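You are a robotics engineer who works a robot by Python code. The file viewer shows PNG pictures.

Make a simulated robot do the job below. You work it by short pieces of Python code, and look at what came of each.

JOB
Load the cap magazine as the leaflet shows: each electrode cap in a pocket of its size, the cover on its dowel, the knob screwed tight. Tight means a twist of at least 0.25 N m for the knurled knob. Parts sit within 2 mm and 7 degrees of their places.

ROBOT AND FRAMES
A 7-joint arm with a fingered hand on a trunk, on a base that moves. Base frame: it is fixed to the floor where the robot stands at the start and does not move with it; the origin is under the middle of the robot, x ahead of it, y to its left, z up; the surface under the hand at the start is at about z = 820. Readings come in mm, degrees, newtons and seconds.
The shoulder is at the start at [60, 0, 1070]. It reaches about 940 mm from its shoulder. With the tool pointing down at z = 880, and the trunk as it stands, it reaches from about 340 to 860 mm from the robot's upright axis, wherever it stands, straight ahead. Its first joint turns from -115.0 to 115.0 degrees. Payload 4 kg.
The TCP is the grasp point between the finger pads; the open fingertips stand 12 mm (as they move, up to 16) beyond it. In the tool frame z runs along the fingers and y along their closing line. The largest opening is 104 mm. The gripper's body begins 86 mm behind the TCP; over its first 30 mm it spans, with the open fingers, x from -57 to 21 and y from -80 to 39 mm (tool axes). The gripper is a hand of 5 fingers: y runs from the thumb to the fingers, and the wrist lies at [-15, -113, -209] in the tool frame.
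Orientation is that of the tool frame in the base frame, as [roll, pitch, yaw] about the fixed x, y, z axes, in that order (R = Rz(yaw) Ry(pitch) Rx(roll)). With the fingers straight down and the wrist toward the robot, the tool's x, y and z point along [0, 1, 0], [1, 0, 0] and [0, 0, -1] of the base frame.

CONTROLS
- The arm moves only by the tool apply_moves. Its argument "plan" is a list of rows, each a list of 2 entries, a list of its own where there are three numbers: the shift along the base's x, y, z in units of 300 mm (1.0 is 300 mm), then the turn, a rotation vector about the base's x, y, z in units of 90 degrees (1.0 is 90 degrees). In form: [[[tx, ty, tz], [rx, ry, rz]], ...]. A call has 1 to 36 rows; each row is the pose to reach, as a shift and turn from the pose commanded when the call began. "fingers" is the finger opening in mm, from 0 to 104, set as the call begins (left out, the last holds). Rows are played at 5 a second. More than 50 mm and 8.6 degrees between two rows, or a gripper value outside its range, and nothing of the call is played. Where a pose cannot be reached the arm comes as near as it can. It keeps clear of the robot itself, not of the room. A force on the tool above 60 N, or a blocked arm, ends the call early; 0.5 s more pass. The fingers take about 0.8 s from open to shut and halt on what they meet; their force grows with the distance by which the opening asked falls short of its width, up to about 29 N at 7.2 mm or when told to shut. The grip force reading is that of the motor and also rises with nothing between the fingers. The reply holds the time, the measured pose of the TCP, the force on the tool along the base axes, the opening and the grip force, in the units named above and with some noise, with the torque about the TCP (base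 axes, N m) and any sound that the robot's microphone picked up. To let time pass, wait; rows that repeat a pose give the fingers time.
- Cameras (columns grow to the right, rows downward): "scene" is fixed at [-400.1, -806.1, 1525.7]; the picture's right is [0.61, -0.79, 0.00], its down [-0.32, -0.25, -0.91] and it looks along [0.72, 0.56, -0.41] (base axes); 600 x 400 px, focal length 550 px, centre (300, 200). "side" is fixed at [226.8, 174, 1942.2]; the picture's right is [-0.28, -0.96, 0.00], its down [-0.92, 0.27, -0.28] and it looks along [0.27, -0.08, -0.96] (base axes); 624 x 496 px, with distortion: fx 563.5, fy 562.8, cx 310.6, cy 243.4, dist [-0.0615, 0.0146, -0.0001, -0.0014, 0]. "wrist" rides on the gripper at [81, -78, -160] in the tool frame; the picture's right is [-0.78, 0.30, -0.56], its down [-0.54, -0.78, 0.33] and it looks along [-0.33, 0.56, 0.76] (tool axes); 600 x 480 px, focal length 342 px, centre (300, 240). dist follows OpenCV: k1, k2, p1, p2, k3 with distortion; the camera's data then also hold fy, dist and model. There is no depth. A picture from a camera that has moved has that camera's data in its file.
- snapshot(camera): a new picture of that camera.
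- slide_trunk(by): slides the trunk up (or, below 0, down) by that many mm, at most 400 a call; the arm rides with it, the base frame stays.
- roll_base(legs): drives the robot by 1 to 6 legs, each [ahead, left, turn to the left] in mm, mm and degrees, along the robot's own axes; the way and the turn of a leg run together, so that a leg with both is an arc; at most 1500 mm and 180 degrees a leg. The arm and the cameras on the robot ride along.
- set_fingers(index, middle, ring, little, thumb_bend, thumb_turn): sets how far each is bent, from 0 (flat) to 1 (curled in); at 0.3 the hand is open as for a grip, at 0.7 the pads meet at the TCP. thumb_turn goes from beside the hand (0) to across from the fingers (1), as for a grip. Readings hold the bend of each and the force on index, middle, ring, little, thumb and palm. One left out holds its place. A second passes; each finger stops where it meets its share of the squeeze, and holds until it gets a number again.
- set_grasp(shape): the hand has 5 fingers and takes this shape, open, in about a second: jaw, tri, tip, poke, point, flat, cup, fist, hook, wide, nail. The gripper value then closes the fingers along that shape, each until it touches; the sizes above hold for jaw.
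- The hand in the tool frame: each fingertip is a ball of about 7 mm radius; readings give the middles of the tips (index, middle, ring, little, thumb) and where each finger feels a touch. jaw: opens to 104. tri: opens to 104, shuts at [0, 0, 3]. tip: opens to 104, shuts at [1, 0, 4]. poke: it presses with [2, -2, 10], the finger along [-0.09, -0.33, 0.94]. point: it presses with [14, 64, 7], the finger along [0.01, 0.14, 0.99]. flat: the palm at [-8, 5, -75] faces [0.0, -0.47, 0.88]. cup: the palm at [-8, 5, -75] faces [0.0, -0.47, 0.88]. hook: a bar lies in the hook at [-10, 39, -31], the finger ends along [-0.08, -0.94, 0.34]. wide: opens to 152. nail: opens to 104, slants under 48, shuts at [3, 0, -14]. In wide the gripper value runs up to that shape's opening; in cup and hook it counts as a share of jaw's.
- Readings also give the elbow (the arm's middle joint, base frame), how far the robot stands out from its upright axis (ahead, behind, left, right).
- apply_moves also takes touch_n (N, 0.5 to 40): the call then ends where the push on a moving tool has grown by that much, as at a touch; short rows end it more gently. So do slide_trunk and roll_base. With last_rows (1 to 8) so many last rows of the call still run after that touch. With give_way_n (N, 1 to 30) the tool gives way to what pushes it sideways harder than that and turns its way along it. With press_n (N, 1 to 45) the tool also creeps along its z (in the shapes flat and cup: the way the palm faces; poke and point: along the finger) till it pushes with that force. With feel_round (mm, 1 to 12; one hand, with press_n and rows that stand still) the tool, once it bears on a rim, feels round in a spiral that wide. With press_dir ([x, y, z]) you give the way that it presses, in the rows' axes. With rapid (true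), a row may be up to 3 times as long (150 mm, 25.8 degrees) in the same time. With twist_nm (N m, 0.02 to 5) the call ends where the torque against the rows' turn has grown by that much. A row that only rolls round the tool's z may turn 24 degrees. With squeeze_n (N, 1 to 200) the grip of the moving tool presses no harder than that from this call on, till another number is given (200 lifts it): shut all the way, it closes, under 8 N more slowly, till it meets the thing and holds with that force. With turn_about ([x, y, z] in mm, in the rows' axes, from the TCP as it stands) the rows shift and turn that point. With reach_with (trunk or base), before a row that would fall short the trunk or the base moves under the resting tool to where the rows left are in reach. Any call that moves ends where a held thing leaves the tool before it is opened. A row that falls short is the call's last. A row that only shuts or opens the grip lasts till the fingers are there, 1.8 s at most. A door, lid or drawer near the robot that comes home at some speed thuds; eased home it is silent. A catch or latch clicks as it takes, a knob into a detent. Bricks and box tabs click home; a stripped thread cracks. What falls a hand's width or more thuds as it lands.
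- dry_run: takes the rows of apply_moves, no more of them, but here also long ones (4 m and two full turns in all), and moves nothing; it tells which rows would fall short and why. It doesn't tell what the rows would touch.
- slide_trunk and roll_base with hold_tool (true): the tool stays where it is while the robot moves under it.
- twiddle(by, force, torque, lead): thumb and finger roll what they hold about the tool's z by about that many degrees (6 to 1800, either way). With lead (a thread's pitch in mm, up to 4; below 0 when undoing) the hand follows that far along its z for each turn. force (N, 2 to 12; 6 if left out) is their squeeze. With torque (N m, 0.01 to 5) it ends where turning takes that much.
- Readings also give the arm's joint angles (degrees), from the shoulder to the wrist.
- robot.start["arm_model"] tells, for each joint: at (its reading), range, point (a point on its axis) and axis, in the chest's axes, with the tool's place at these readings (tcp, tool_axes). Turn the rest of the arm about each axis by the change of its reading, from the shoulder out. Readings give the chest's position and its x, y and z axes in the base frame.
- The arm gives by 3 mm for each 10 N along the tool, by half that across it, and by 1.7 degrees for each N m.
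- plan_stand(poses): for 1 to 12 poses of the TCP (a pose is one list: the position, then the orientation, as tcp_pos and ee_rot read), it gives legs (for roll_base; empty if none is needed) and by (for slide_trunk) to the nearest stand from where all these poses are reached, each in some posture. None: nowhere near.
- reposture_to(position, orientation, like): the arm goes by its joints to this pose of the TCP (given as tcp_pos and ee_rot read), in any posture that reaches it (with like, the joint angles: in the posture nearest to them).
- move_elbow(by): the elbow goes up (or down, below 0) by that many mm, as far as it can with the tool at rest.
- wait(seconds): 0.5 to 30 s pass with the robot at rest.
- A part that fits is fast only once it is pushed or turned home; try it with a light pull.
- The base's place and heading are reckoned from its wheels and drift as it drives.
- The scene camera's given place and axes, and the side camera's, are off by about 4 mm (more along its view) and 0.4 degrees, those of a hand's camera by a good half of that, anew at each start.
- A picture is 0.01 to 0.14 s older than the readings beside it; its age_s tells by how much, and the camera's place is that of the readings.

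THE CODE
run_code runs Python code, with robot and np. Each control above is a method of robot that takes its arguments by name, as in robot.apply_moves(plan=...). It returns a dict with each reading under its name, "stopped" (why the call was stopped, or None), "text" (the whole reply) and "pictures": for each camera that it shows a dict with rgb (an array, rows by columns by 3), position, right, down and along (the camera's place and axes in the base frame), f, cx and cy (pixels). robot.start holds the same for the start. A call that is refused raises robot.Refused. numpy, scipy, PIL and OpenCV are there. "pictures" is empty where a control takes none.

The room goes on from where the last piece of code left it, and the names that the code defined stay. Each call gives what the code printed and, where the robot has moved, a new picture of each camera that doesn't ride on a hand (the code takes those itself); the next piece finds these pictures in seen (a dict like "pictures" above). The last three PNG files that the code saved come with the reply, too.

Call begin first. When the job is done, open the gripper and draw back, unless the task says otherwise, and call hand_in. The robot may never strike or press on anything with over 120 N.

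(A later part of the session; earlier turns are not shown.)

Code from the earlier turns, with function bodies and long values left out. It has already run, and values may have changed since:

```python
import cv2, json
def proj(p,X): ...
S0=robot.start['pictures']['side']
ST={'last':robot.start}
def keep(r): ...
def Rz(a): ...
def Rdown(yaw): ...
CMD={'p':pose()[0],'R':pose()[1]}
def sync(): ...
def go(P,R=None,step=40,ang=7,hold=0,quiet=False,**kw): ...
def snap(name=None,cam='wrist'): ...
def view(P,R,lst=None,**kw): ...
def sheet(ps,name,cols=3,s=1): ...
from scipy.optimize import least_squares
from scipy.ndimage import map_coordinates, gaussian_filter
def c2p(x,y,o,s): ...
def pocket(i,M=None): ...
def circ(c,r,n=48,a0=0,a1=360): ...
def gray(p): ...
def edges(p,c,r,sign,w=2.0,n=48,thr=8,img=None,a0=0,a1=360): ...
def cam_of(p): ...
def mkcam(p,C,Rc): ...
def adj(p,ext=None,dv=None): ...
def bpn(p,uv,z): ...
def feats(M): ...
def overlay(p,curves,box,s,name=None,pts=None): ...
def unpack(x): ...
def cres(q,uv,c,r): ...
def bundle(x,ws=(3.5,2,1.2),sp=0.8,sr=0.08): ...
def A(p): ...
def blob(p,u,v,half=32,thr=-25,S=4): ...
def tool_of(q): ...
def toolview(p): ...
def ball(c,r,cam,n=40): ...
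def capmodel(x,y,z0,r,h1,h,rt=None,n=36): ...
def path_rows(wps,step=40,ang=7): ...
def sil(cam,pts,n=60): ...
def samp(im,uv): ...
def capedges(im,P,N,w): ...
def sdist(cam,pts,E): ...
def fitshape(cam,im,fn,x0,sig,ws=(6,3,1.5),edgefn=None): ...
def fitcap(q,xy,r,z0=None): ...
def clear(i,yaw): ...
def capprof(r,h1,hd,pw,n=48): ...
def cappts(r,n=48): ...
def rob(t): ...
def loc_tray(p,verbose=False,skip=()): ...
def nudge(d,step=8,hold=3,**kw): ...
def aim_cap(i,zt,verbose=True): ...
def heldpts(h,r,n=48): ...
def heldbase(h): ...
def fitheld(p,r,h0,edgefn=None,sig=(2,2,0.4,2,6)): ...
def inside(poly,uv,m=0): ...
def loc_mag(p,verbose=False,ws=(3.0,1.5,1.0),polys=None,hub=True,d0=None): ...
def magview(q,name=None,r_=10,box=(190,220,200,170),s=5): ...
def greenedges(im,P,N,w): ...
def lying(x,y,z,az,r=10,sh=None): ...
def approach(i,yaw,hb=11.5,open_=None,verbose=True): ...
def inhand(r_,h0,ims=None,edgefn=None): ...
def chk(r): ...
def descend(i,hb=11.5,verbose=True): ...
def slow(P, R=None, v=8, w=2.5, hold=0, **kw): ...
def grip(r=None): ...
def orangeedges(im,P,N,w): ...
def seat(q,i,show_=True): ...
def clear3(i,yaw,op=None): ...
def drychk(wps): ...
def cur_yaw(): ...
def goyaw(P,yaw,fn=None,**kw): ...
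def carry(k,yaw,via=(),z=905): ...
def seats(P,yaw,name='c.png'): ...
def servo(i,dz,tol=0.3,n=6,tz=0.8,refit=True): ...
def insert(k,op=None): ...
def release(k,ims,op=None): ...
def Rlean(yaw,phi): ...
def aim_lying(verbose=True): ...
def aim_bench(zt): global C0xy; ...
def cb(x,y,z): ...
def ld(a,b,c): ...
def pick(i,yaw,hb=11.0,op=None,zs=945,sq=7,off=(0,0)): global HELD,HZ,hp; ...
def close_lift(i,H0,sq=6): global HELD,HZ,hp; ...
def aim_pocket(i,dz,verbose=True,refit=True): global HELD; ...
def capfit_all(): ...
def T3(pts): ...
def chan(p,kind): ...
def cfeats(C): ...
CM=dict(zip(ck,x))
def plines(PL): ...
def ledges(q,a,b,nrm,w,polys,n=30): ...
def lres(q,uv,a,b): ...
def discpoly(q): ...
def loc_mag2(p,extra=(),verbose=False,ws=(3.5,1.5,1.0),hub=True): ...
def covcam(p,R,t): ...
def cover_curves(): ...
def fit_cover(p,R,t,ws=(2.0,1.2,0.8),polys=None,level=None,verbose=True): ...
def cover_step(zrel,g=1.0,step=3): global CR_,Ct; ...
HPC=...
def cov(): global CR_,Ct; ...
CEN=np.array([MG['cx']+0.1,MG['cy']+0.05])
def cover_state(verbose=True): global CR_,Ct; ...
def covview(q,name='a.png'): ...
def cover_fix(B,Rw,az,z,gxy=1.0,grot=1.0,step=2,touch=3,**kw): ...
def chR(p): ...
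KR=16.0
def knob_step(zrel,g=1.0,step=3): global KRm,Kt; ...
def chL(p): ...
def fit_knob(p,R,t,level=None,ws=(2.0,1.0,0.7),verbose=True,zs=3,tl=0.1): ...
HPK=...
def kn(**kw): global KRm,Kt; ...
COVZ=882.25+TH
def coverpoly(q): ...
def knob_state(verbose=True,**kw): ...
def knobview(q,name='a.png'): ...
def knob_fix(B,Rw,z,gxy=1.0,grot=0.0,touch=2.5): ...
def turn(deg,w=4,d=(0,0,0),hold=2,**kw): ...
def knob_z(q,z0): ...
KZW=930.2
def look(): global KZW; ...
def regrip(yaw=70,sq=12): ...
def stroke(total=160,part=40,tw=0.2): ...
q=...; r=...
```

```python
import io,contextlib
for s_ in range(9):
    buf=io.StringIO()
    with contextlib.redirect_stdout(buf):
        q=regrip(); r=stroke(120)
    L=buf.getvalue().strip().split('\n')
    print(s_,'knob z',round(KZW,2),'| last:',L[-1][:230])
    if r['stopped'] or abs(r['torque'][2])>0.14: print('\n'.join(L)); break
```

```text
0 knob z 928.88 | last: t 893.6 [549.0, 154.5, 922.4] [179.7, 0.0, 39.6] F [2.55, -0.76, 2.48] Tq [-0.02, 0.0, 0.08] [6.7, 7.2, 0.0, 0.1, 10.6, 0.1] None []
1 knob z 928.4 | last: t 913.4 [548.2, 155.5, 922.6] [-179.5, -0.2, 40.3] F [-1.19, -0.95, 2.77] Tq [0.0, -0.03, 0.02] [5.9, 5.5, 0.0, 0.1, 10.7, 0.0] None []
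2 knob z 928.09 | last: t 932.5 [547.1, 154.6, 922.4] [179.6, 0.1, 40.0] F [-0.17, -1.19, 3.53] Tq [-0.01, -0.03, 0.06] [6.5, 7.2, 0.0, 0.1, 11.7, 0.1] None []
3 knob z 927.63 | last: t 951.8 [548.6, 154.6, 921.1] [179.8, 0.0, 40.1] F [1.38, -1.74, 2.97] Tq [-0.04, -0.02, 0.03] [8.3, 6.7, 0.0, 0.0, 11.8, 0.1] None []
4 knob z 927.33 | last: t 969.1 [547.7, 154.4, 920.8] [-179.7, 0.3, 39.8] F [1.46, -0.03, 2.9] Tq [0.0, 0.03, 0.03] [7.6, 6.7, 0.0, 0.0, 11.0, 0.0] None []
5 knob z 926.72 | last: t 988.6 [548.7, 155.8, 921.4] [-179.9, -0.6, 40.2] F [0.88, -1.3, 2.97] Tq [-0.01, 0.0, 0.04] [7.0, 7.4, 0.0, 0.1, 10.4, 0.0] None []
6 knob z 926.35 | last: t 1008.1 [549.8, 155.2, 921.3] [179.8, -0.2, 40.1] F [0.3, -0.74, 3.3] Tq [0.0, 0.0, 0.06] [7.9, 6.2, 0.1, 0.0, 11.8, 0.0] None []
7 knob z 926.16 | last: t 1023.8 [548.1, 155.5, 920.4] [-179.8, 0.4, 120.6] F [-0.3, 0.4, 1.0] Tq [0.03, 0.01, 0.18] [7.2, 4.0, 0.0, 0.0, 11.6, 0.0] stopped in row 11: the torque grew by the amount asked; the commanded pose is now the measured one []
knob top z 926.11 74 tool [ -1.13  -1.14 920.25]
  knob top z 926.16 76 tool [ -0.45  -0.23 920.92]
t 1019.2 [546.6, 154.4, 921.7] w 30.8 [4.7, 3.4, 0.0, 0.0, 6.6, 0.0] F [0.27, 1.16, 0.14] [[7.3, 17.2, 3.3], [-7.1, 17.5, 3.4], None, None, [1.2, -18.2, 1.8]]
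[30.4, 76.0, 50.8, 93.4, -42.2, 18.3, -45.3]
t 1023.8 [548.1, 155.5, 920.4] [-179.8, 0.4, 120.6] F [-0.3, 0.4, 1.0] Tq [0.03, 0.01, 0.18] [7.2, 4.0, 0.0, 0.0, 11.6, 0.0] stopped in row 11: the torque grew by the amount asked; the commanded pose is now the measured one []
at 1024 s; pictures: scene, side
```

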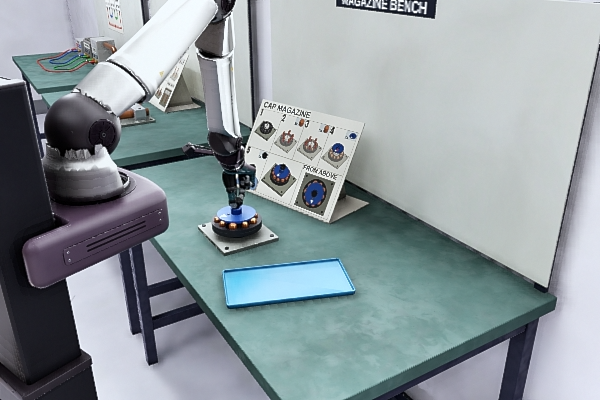

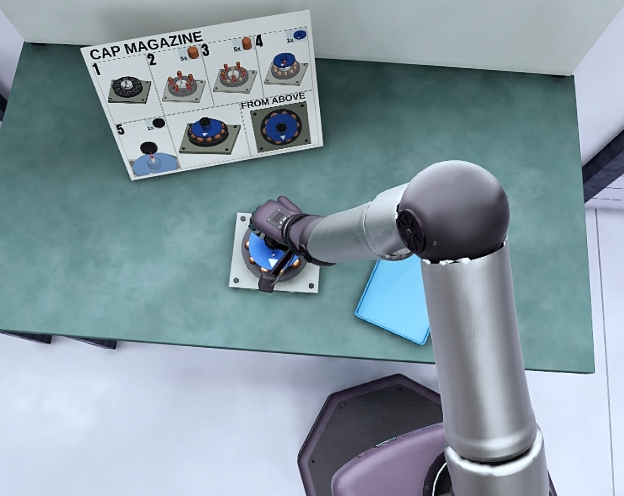

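```python
r=go(CMD['p'],hold=3,fingers=50,quiet=True)
print('zero',[keep(robot.wait(seconds=0.5))['torque'] for _ in range(3)])
q=regrip(yaw=45,sq=26); r=keep(robot.wait(seconds=1)); grip(); print(r['torque'])
ims=[overlay(toolview(snap()),[],(230,235,130,140),4)]
for k in range(16):
    r=turn(-2,w=1,hold=3,twist_nm=0.2)
    if r['torque'][2]>0.38: break
ims.append(overlay(toolview(snap()),[],(230,235,130,140),4)); sheet(ims,'a.png',2)
print([keep(robot.wait(seconds=0.5))['torque'] for _ in range(3)]); print(r['text'])
```

```text
zero [[-0.02, 0.03, 0.01], [0.0, 0.01, -0.02], [0.0, -0.01, -0.02]]
  knob top z 926.1 81 tool [  1.09  -2.45 921.95]
  knob top z 926.15 76 tool [ -0.08  -0.72 921.39]
  knob top z 926.39 76 tool [ -0.39   0.04 921.57]
t 1034.0 [547.8, 156.3, 921.1] w 29.1 [8.2, 7.6, 0.0, 0.1, 15.3, 0.0] F [0.33, 0.52, 0.16] [[6.9, 15.5, 5.3], [-7.7, 17.9, 4.3], None, None, [-0.3, -17.7, 3.5]]
[13.3, 61.5, 27.5, 101.9, -28.1, -7.0, -21.0]
t 1035.0 [547.9, 156.3, 921.1] w 29.1 [8.2, 7.6, 0.0, 0.0, 15.4, 0.0] F [0.03, 1.17, -0.02] [[8.3, 16.0, 4.1], [-6.5, 16.6, 4.3], None, None, [0.7, -17.7, 2.8]]
[-0.02, -0.01, 0.01]
t 1036.1 [547.3, 156.4, 921.3] [179.7, 0.0, 132.7] F [-0.3, 1.79, -0.14] Tq [0.05, -0.05, 0.0] [12.1, 11.4, 0.1, 0.0, 22.1, 0.0] None []
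t 1037.2 [546.0, 156.4, 922.5] [179.7, 0.0, 131.0] F [-1.39, 0.81, -0.11] Tq [-0.01, -0.01, 0.07] [12.2, 12.1, 0.0, 0.1, 23.3, 0.0] None []
t 1038.3 [546.1, 156.4, 922.4] [180.0, 0.0, 129.0] F [-1.88, 1.23, 0.15] Tq [0.02, -0.02, 0.16] [12.8, 11.4, 0.0, 0.1, 23.5, 0.0] None []
t 1039.4 [546.3, 156.2, 922.3] [179.8, -0.2, 127.2] F [-2.06, 1.65, -0.14] Tq [0.05, -0.04, 0.26] [14.9, 10.8, 0.0, 0.0, 24.9, 0.1] None []
t 1040.5 [547.1, 156.5, 920.5] [179.9, -0.2, 124.9] F [-1.47, 0.4, 0.08] Tq [0.03, -0.01, 0.19] [14.4, 10.3, 0.0, 0.1, 24.1, 0.0] None []
t 1041.6 [547.1, 156.5, 920.5] [179.9, -0.1, 123.1] F [1.09, 0.61, -0.21] Tq [0.03, -0.03, 0.23] [15.1, 11.1, 0.0, 0.1, 23.1, 0.0] None []
t 1042.7 [547.0, 156.5, 920.5] [180.0, -0.2, 121.0] F [2.9, 1.05, 0.16] Tq [0.01, -0.02, 0.23] [15.3, 11.7, 0.0, 0.0, 22.6, 0.0] None []
t 1043.9 [547.0, 156.5, 920.5] [179.9, -0.2, 118.9] F [2.16, 0.27, 0.07] Tq [0.01, -0.03, 0.26] [15.5, 12.1, 0.1, 0.1, 23.3, 0.1] None []
t 1045.0 [547.1, 156.3, 920.3] [179.9, 0.1, 116.9] F [2.43, 0.24, 1.58] Tq [0.04, -0.05, 0.26] [15.9, 12.6, 0.0, 0.0, 23.5, 0.1] None []
t 1046.1 [547.2, 156.1, 920.5] [179.9, 0.0, 115.0] F [2.82, 0.95, -0.03] Tq [0.02, -0.02, 0.27] [16.3, 12.2, 0.0, 0.0, 22.9, 0.0] None []
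t 1047.2 [547.4, 156.2, 920.5] [179.9, 0.0, 113.0] F [0.76, -1.01, -0.21] Tq [0.0, -0.03, 0.26] [15.3, 11.4, 0.0, 0.0, 24.1, 0.1] None []
t 1048.3 [547.2, 154.8, 921.3] [180.0, 0.1, 111.3] F [1.61, -0.95, 0.01] Tq [0.01, -0.02, 0.34] [16.2, 11.2, 0.0, 0.0, 23.1, 0.0] None []
t 1049.4 [547.3, 154.9, 921.3] [-179.9, 0.3, 109.2] F [0.41, -1.47, -0.31] Tq [0.02, -0.03, 0.33] [15.7, 10.7, 0.0, 0.0, 24.0, 0.0] None []
t 1050.7 [547.2, 155.0, 921.3] [179.8, 0.3, 107.2] F [1.06, -2.88, 0.0] Tq [0.0, 0.0, 0.28] [15.2, 11.3, 0.0, 0.1, 24.0, 0.0] None []
t 1051.8 [547.2, 155.3, 921.3] [179.9, 0.2, 105.2] F [0.16, -1.91, -0.36] Tq [0.01, 0.0, 0.28] [15.2, 11.6, 0.0, 0.1, 24.7, 0.0] None []
t 1052.9 [547.1, 155.3, 921.3] [179.9, 0.3, 103.3] F [1.13, -0.99, 0.1] Tq [0.04, -0.07, 0.3] [16.1, 11.8, 0.0, 0.0, 24.2, 0.1] None []
[[-0.01, 0.0, 0.32], [0.0, -0.04, 0.34], [-0.01, -0.01, 0.29]]
time_s: 1052.9
tcp_pos: [547.1, 155.3, 921.3]
ee_rot: [179.9, 0.3, 103.3]
contact_force: [2.0, -0.5, 0.0]
mean force: [1.13, -0.99, 0.1]
torque: [0.04, -0.07, 0.3]
grip_width: 24.5
gripper_force: 26.7
shape: tri
bend: [0.6, 0.59, 1.0, 1.0, 0.58, 1.0]
finger forces: [16.1, 11.8, 0.0, 0.0, 24.2, 0.1]
fingertips: [[9.2, 19.0, 4.7], [-8.4, 20.5, 4.6], [-25.8, -4.6, -66.0], [-36.8, -4.6, -70.7], [0.5, -23.9, 1.9]]
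touch: [[6.4, 15.7, 3.8], [-6.4, 17.2, 4.0], -, -, [0.0, -18.0, 2.0]]
joint angles: [-14.5, 55.4, 2.8, 106.9, 11.0, -19.9, -9.7]
elbow: [338.1, 73.3, 1465.3]
joints allow a turn about the tool's z of: [30.0, -210.0]
trunk travel left (down, up): [-847.0, 143.0]
robot x, y, heading: [-0.1, 0.5, -0.1]
stands out: [609.0, 276.0, 276.0, 276.0]
chest position: [1.8, 1.0, 1266.9]
chest axes: [[1.0, 0.0001, -0.002], [-0.0001, 1.0, -0.001], [0.002, 0.001, 1.0]]
at 1054 s; pictures: scene, side, a.png
```

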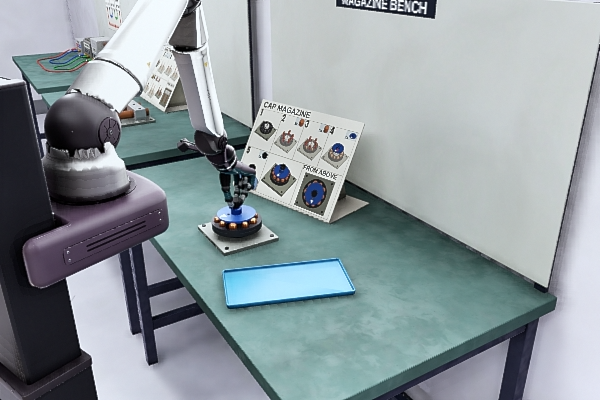

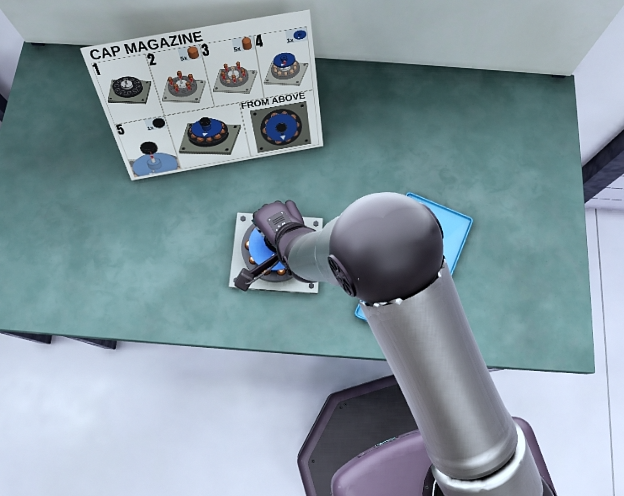

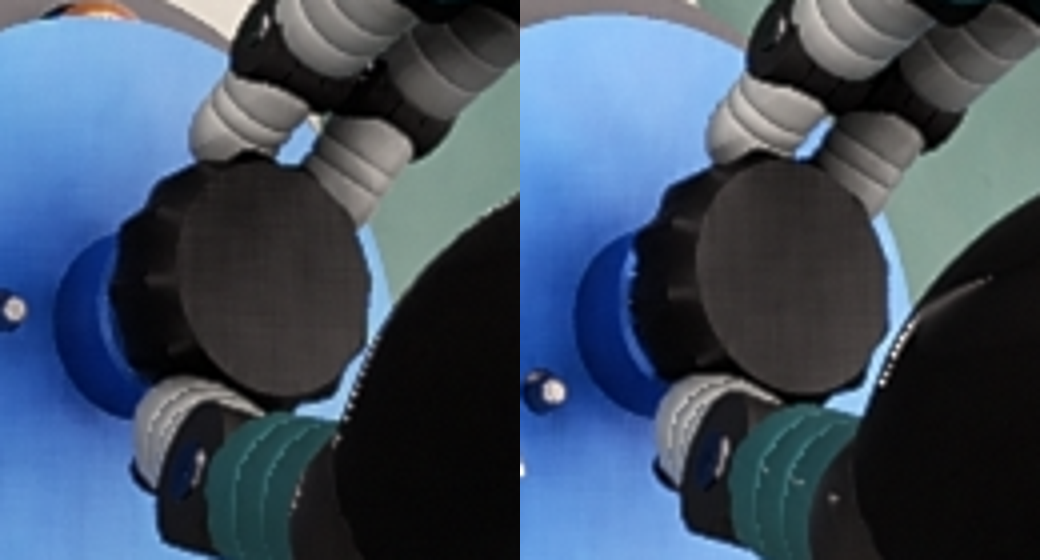

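```python
tq=[]
for k in range(12):
    r=turn(-2,w=1,hold=3,twist_nm=0.2); tq.append(r['torque'][2])
    if len(tq)>=3 and np.mean(tq[-3:])>0.37: break
T_=[keep(robot.wait(seconds=0.5))['torque'][2] for _ in range(6)]; print(T_,np.mean(T_))
ims.append(overlay(toolview(snap()),[],(230,235,130,140),4)); sheet(ims,'a.png',3)
```

```text
t 1055.5 [546.9, 155.0, 921.2] [179.9, 0.0, 101.2] F [2.12, -1.07, 0.15] Tq [0.03, -0.1, 0.31] [16.9, 12.4, 0.0, 0.0, 24.8, 0.0] None []
t 1056.6 [546.9, 154.9, 921.2] [179.8, 0.1, 99.4] F [1.69, -0.36, -0.03] Tq [0.01, -0.06, 0.36] [17.1, 12.5, 0.0, 0.1, 25.0, 0.0] None []
t 1057.7 [547.0, 155.1, 921.2] [179.8, 0.3, 97.5] F [0.19, -1.69, 0.15] Tq [0.02, -0.05, 0.37] [16.2, 12.0, 0.1, 0.0, 26.1, 0.1] None []
t 1058.8 [547.0, 153.9, 921.0] [179.8, 0.4, 95.5] F [1.67, 0.27, -0.43] Tq [0.04, -0.04, 0.38] [16.8, 9.8, 0.0, 0.1, 23.5, 0.0] None []
t 1059.9 [546.9, 154.3, 920.8] [-179.9, 0.0, 93.4] F [1.87, 0.95, 0.95] Tq [0.04, -0.08, 0.39] [16.0, 11.3, 0.0, 0.1, 24.0, 0.0] None []
[0.34, 0.31, 0.33, 0.19, 0.19, 0.24] 0.26666666666666666
at 1063 s; pictures: scene, side, a.png
```

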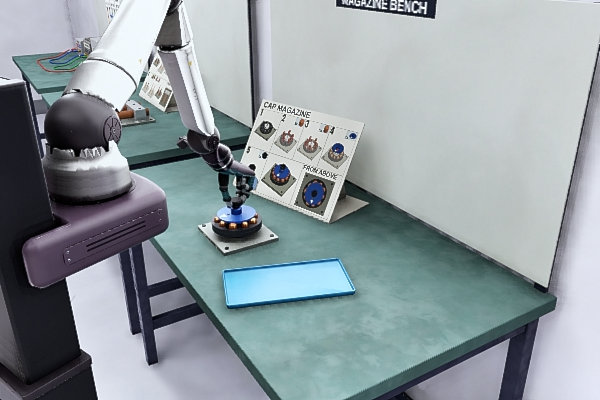

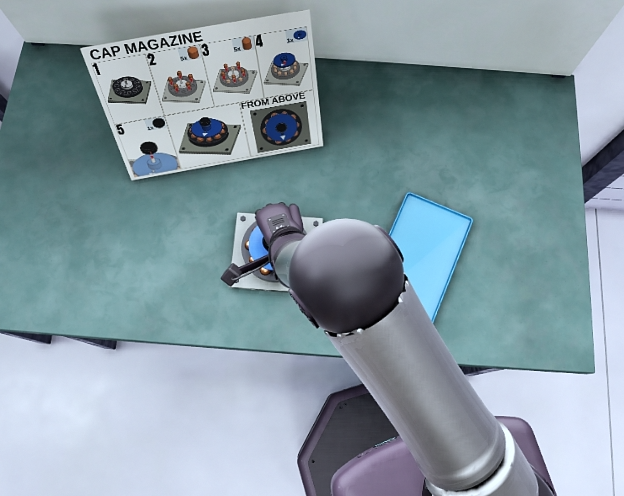

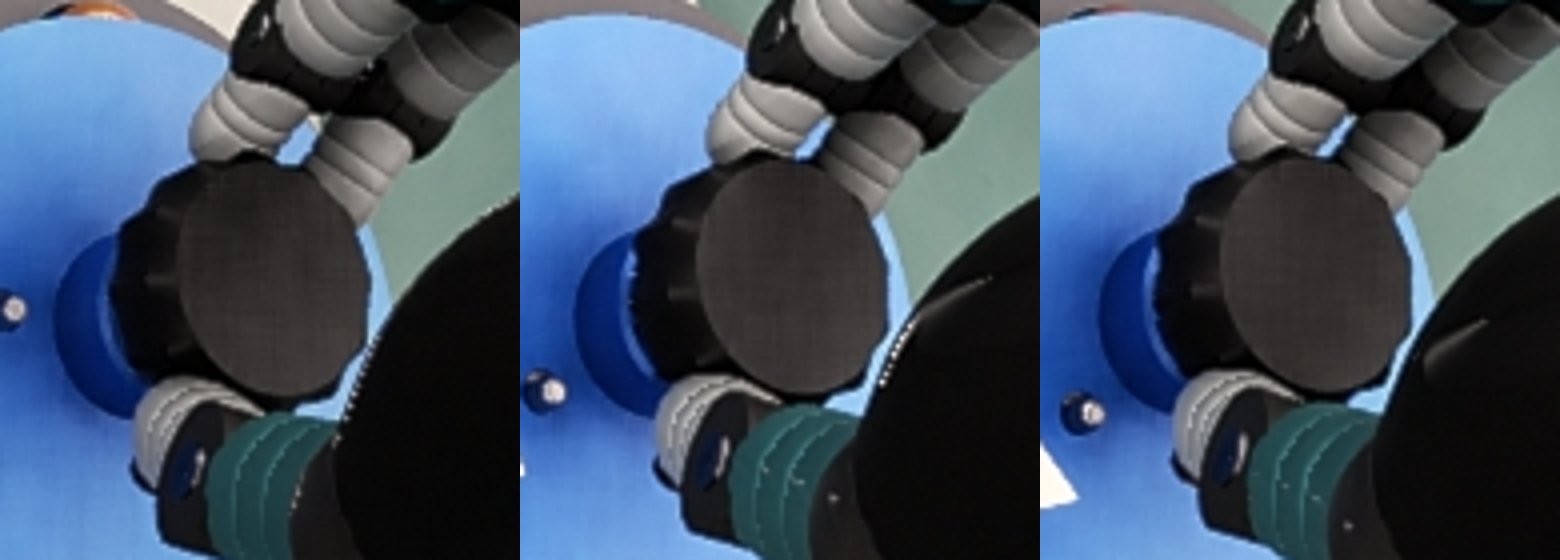

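```python
print(ST['last']['text'])
def lobe_phase(q,z):
    # lobes show as bright ridges on the chamfer, and in the outline
    g=gray(q); C=q['position']; ac=np.degrees(np.arctan2(C[1]-CEN[1],C[0]-CEN[0]))
    a=np.radians(ac+np.arange(-60,60,0.5)); v=0
    for rr,dz in [(17.0,1.2),(17.5,1.8)]:
        uv=proj(q,np.stack([CEN[0]+rr*np.cos(a),CEN[1]+rr*np.sin(a),0*a+z-dz],1)); v=v+map_coordinates(g,[uv[:,1],uv[:,0]],order=1)
    c=((v-v.mean())*np.exp(1j*12*a)).sum(); return np.degrees(np.angle(c))/12%30,abs(c)/len(a)
r=go(CMD['p'],hold=3,fingers=50,quiet=True)
goyaw([*CEN,KZW-4.8],40,quiet=True,hold=2)
T,q=look(); print('phase before',lobe_phase(q,KZW)); ims=[overlay(q,[],(200,235,160,140),4)]
q=regrip(yaw=40,sq=26)
for k in range(10):
    r=turn(-1.5,w=0.75,hold=3,twist_nm=0.2)
    if r['torque'][2]>0.30: break
r=go(CMD['p'],hold=3,fingers=50,quiet=True)
goyaw([*CEN,KZW-4.8],40,quiet=True,hold=2)
T,q=look(); print('phase after',lobe_phase(q,KZW)); ims.append(overlay(q,[],(200,235,160,140),4)); sheet(ims,'a.png',2)
```

```text
time_s: 1063.0
tcp_pos: [547.0, 154.0, 920.8]
ee_rot: [179.8, 0.0, 93.0]
contact_force: [1.9, 1.4, 1.3]
mean force: [2.02, 1.63, 1.92]
torque: [-0.02, -0.07, 0.24]
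grip_width: 24.9
gripper_force: 26.2
shape: tri
bend: [0.6, 0.59, 1.0, 1.0, 0.58, 1.0]
finger forces: [16.9, 14.8, 0.0, 0.0, 25.0, 0.1]
fingertips: [[9.6, 20.1, 4.6], [-8.3, 20.7, 3.5], [-25.8, -4.6, -66.0], [-36.8, -4.6, -70.7], [-0.8, -21.7, 1.2]]
touch: [[6.7, 17.0, 4.0], [-5.7, 17.8, 4.1], -, -, [0.7, -17.7, 2.0]]
joint angles: [-22.8, 55.5, -3.8, 106.7, 24.6, -19.4, -7.2]
elbow: [325.0, 112.5, 1465.6]
trunk travel left (down, up): [-847.0, 143.0]
robot x, y, heading: [-0.1, 0.5, -0.1]
stands out: [607.0, 276.0, 276.0, 276.0]
chest position: [3.3, 1.2, 1267.4]
chest axes: [[1.0, 0.0, -0.0018], [0.0, 1.0, -0.0014], [0.0018, 0.0014, 1.0]]
  knob top z 926.19 81 tool [  1.41   0.33 922.23]
phase before (np.float64(7.716374767252661), np.float64(7.172888034256855))
  knob top z 926.18 79 tool [  1.23   0.53 922.11]
  knob top z 926.2 80 tool [ -0.23  -0.55 922.38]
  knob top z 926.2 82 tool [  0.61   0.55 921.01]
t 1072.1 [548.6, 155.0, 922.0] w 27.2 [8.5, 9.7, 0.0, 0.1, 17.3, 0.0] F [0.45, 0.26, 0.06] [[7.2, 15.5, 4.4], [-6.5, 16.8, 3.3], None, None, [-0.1, -18.5, 2.7]]
[7.8, 59.4, 21.7, 103.3, -22.3, -11.3, -17.2]
t 1073.2 [547.1, 155.3, 920.6] [-180.0, 0.1, 127.8] F [1.28, -1.6, -0.19] Tq [-0.01, -0.01, 0.03] [11.6, 12.0, 0.1, 0.1, 23.4, 0.1] None []
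t 1074.3 [547.0, 155.3, 920.7] [179.9, 0.0, 126.5] F [0.57, -0.28, -0.02] Tq [0.02, -0.02, 0.11] [11.9, 11.2, 0.0, 0.0, 23.9, 0.0] None []
t 1075.4 [546.7, 155.5, 920.7] [179.9, 0.0, 125.3] F [1.02, 0.04, 0.18] Tq [-0.02, -0.05, 0.2] [14.6, 12.7, 0.1, 0.1, 25.6, 0.0] None []
t 1076.5 [546.7, 155.6, 920.7] [179.8, 0.0, 123.6] F [-0.23, -0.52, -0.31] Tq [0.0, -0.01, 0.24] [14.4, 12.5, 0.0, 0.0, 26.0, 0.1] None []
t 1078.3 [547.3, 155.8, 921.6] [-179.9, 0.0, 122.1] F [-0.2, -0.81, -0.21] Tq [0.04, -0.04, 0.34] [14.4, 11.6, 0.0, 0.0, 26.0, 0.1] None []
  knob top z 926.2 78 tool [  0.4   -0.88 922.21]
phase after (np.float64(7.340350091109998), np.float64(7.293030077558161))
at 1081 s; pictures: scene, side, a.png
```

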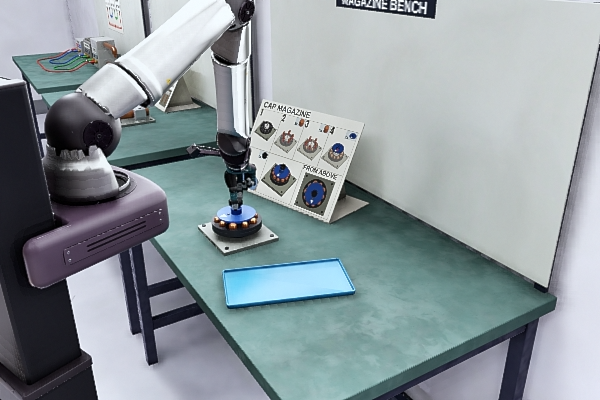

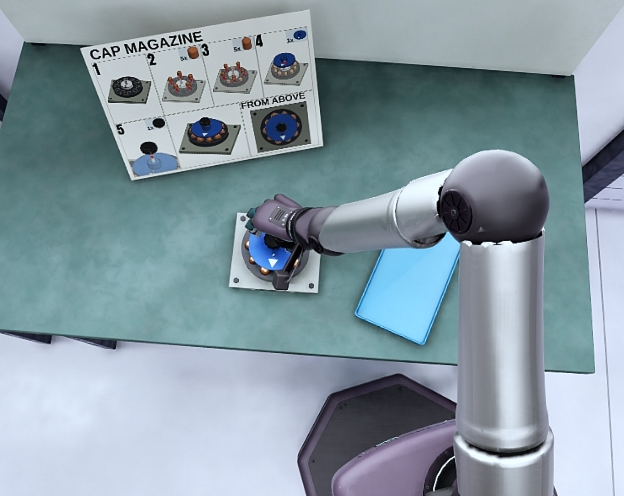

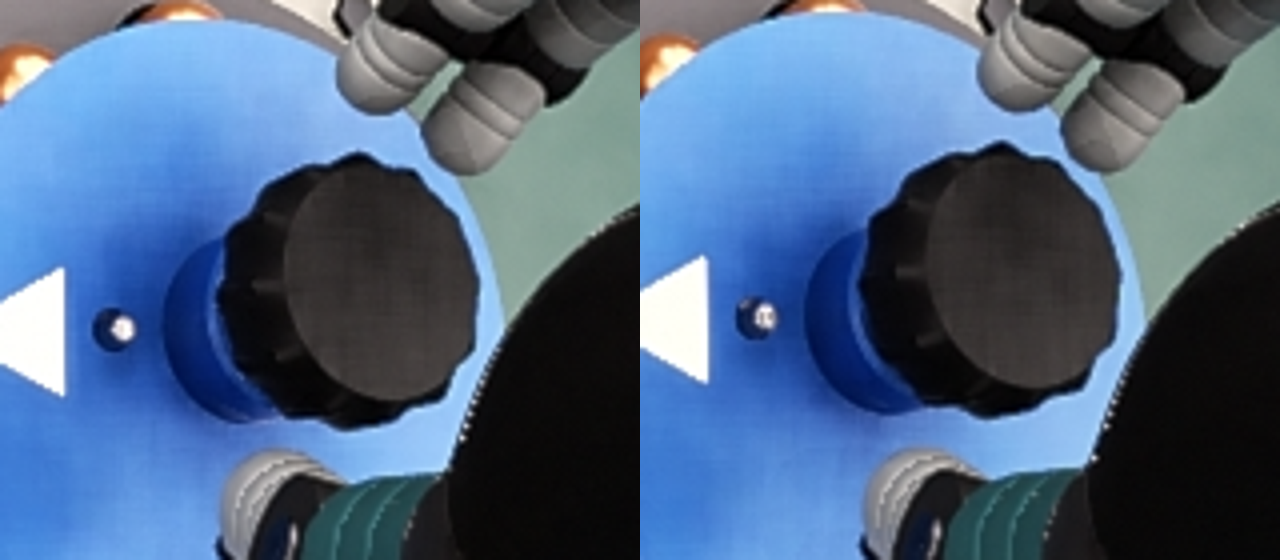

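```python
r=nudge([0,0,50],step=6,touch_n=4); assert not r['stopped']
ims=[]
for yaw,off in [(45,(-70,-75)),(-100,(-70,-75))]:
    R=Rdown(yaw); P=np.r_[CEN,0]+R@[off[0],off[1],0]; P[2]=975
    goyaw(P,yaw,quiet=True,step=30,ang=6,hold=2)
    p=snap(); qa=A(p); q=loc_mag2(p,[coverpoly(qa)],True,hub=False); T,Rt=tool_of(q)
    uv=edges(q,[*CEN,COVZ],CM['R'],-1,w=1.5,n=90,img=chan(p,'B'),thr=8); uv=uv[~inside(HPC,uv,1)]
    s=least_squares(lambda x:rob(cres(q,uv,x,CM['R'])/0.3),[*CEN,COVZ]); print('cover top centre',s.x-[*CEN,0],len(uv))
    u,v=proj(q,[*CEN,885]); ims.append(overlay(q,[],(int(u)-95,int(v)-95,190,190),4))
sheet(ims,'a.png',2)
goyaw([450,40,1000],-20,quiet=True,step=30,ang=6)
r=go([480,-100,1120],Rdown(0),fingers=100,step=30,hold=2)
s1=snap(cam='side'); sheet([S0,s1],'b.png',2,1.3)
```

```text
locmag2 76 109 [ 0.15  0.93 -0.01 -0.   -0.    0.05] 0.06
cover top centre [ -0.42  -0.78 887.42] 84
locmag2 71 114 [ 0.11  1.03 -0.    0.01 -0.01  0.09] 0.104
cover top centre [  0.15  -0.04 887.55] 89
time_s:1099.0 | stopped:None | tcp_pos:[480.2, -100.4, 1119.8] | ee_rot:[179.8, 0.1, 89.5] | contact_force:[0.4, -0.4, -0.4] | torque:[-0.01, 0.04, 0.0] | grip_width:97.9 | gripper_force:0.0 | finger forces:[0.1, 0.0, 0.0, 0.0, 0.0, 0.0]
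at 1099 s; pictures: scene, side, a.png, b.png
```

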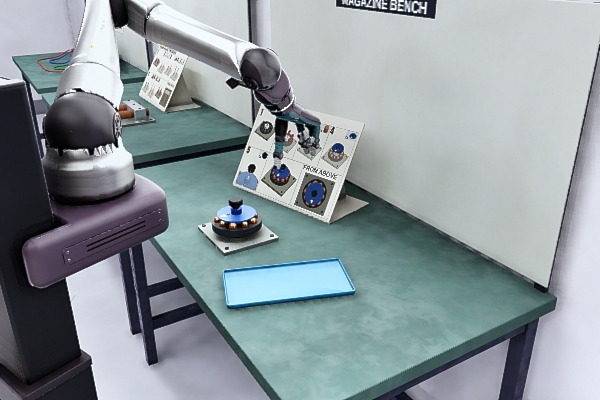

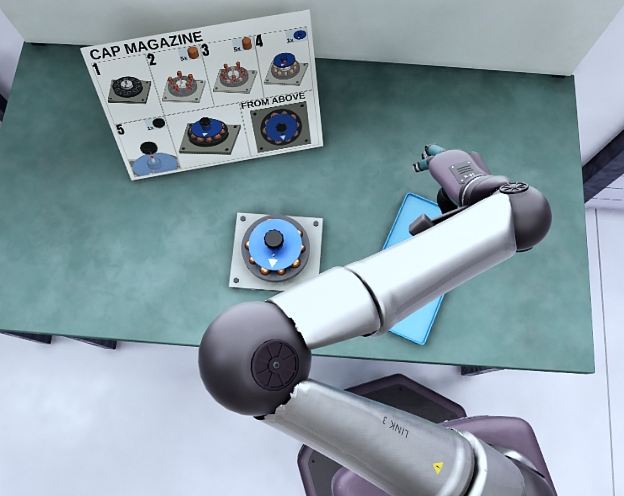

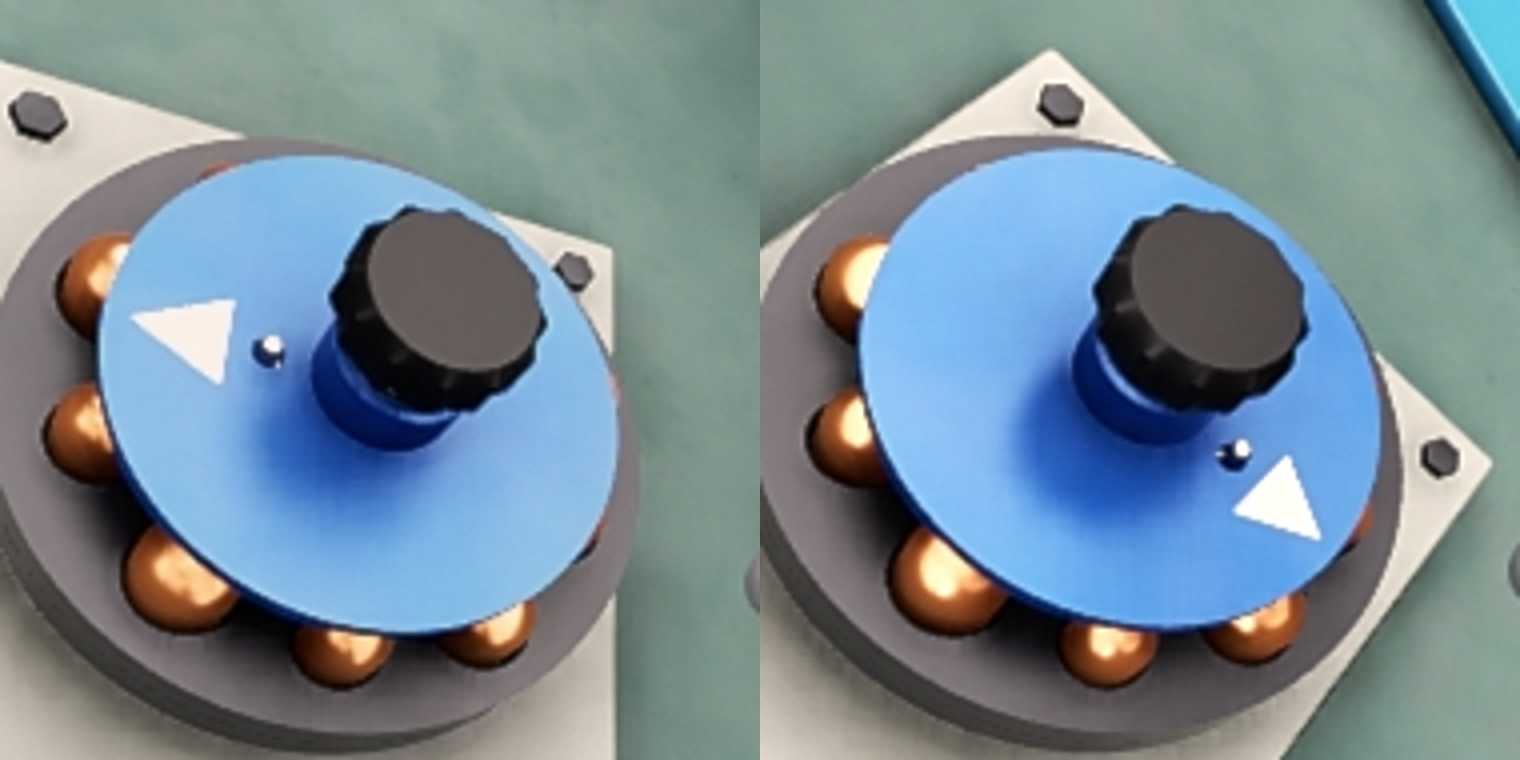

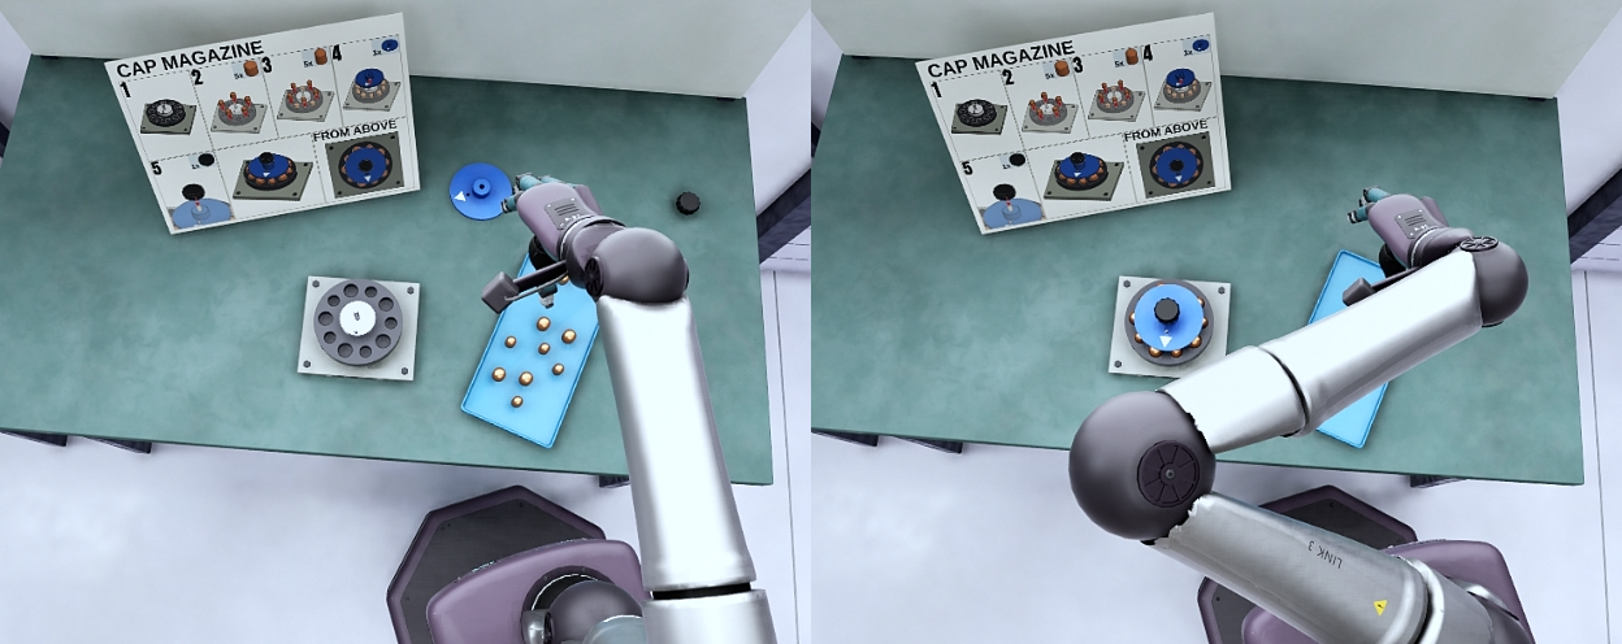

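Request:
hand_in()

```text
Handed in.
```

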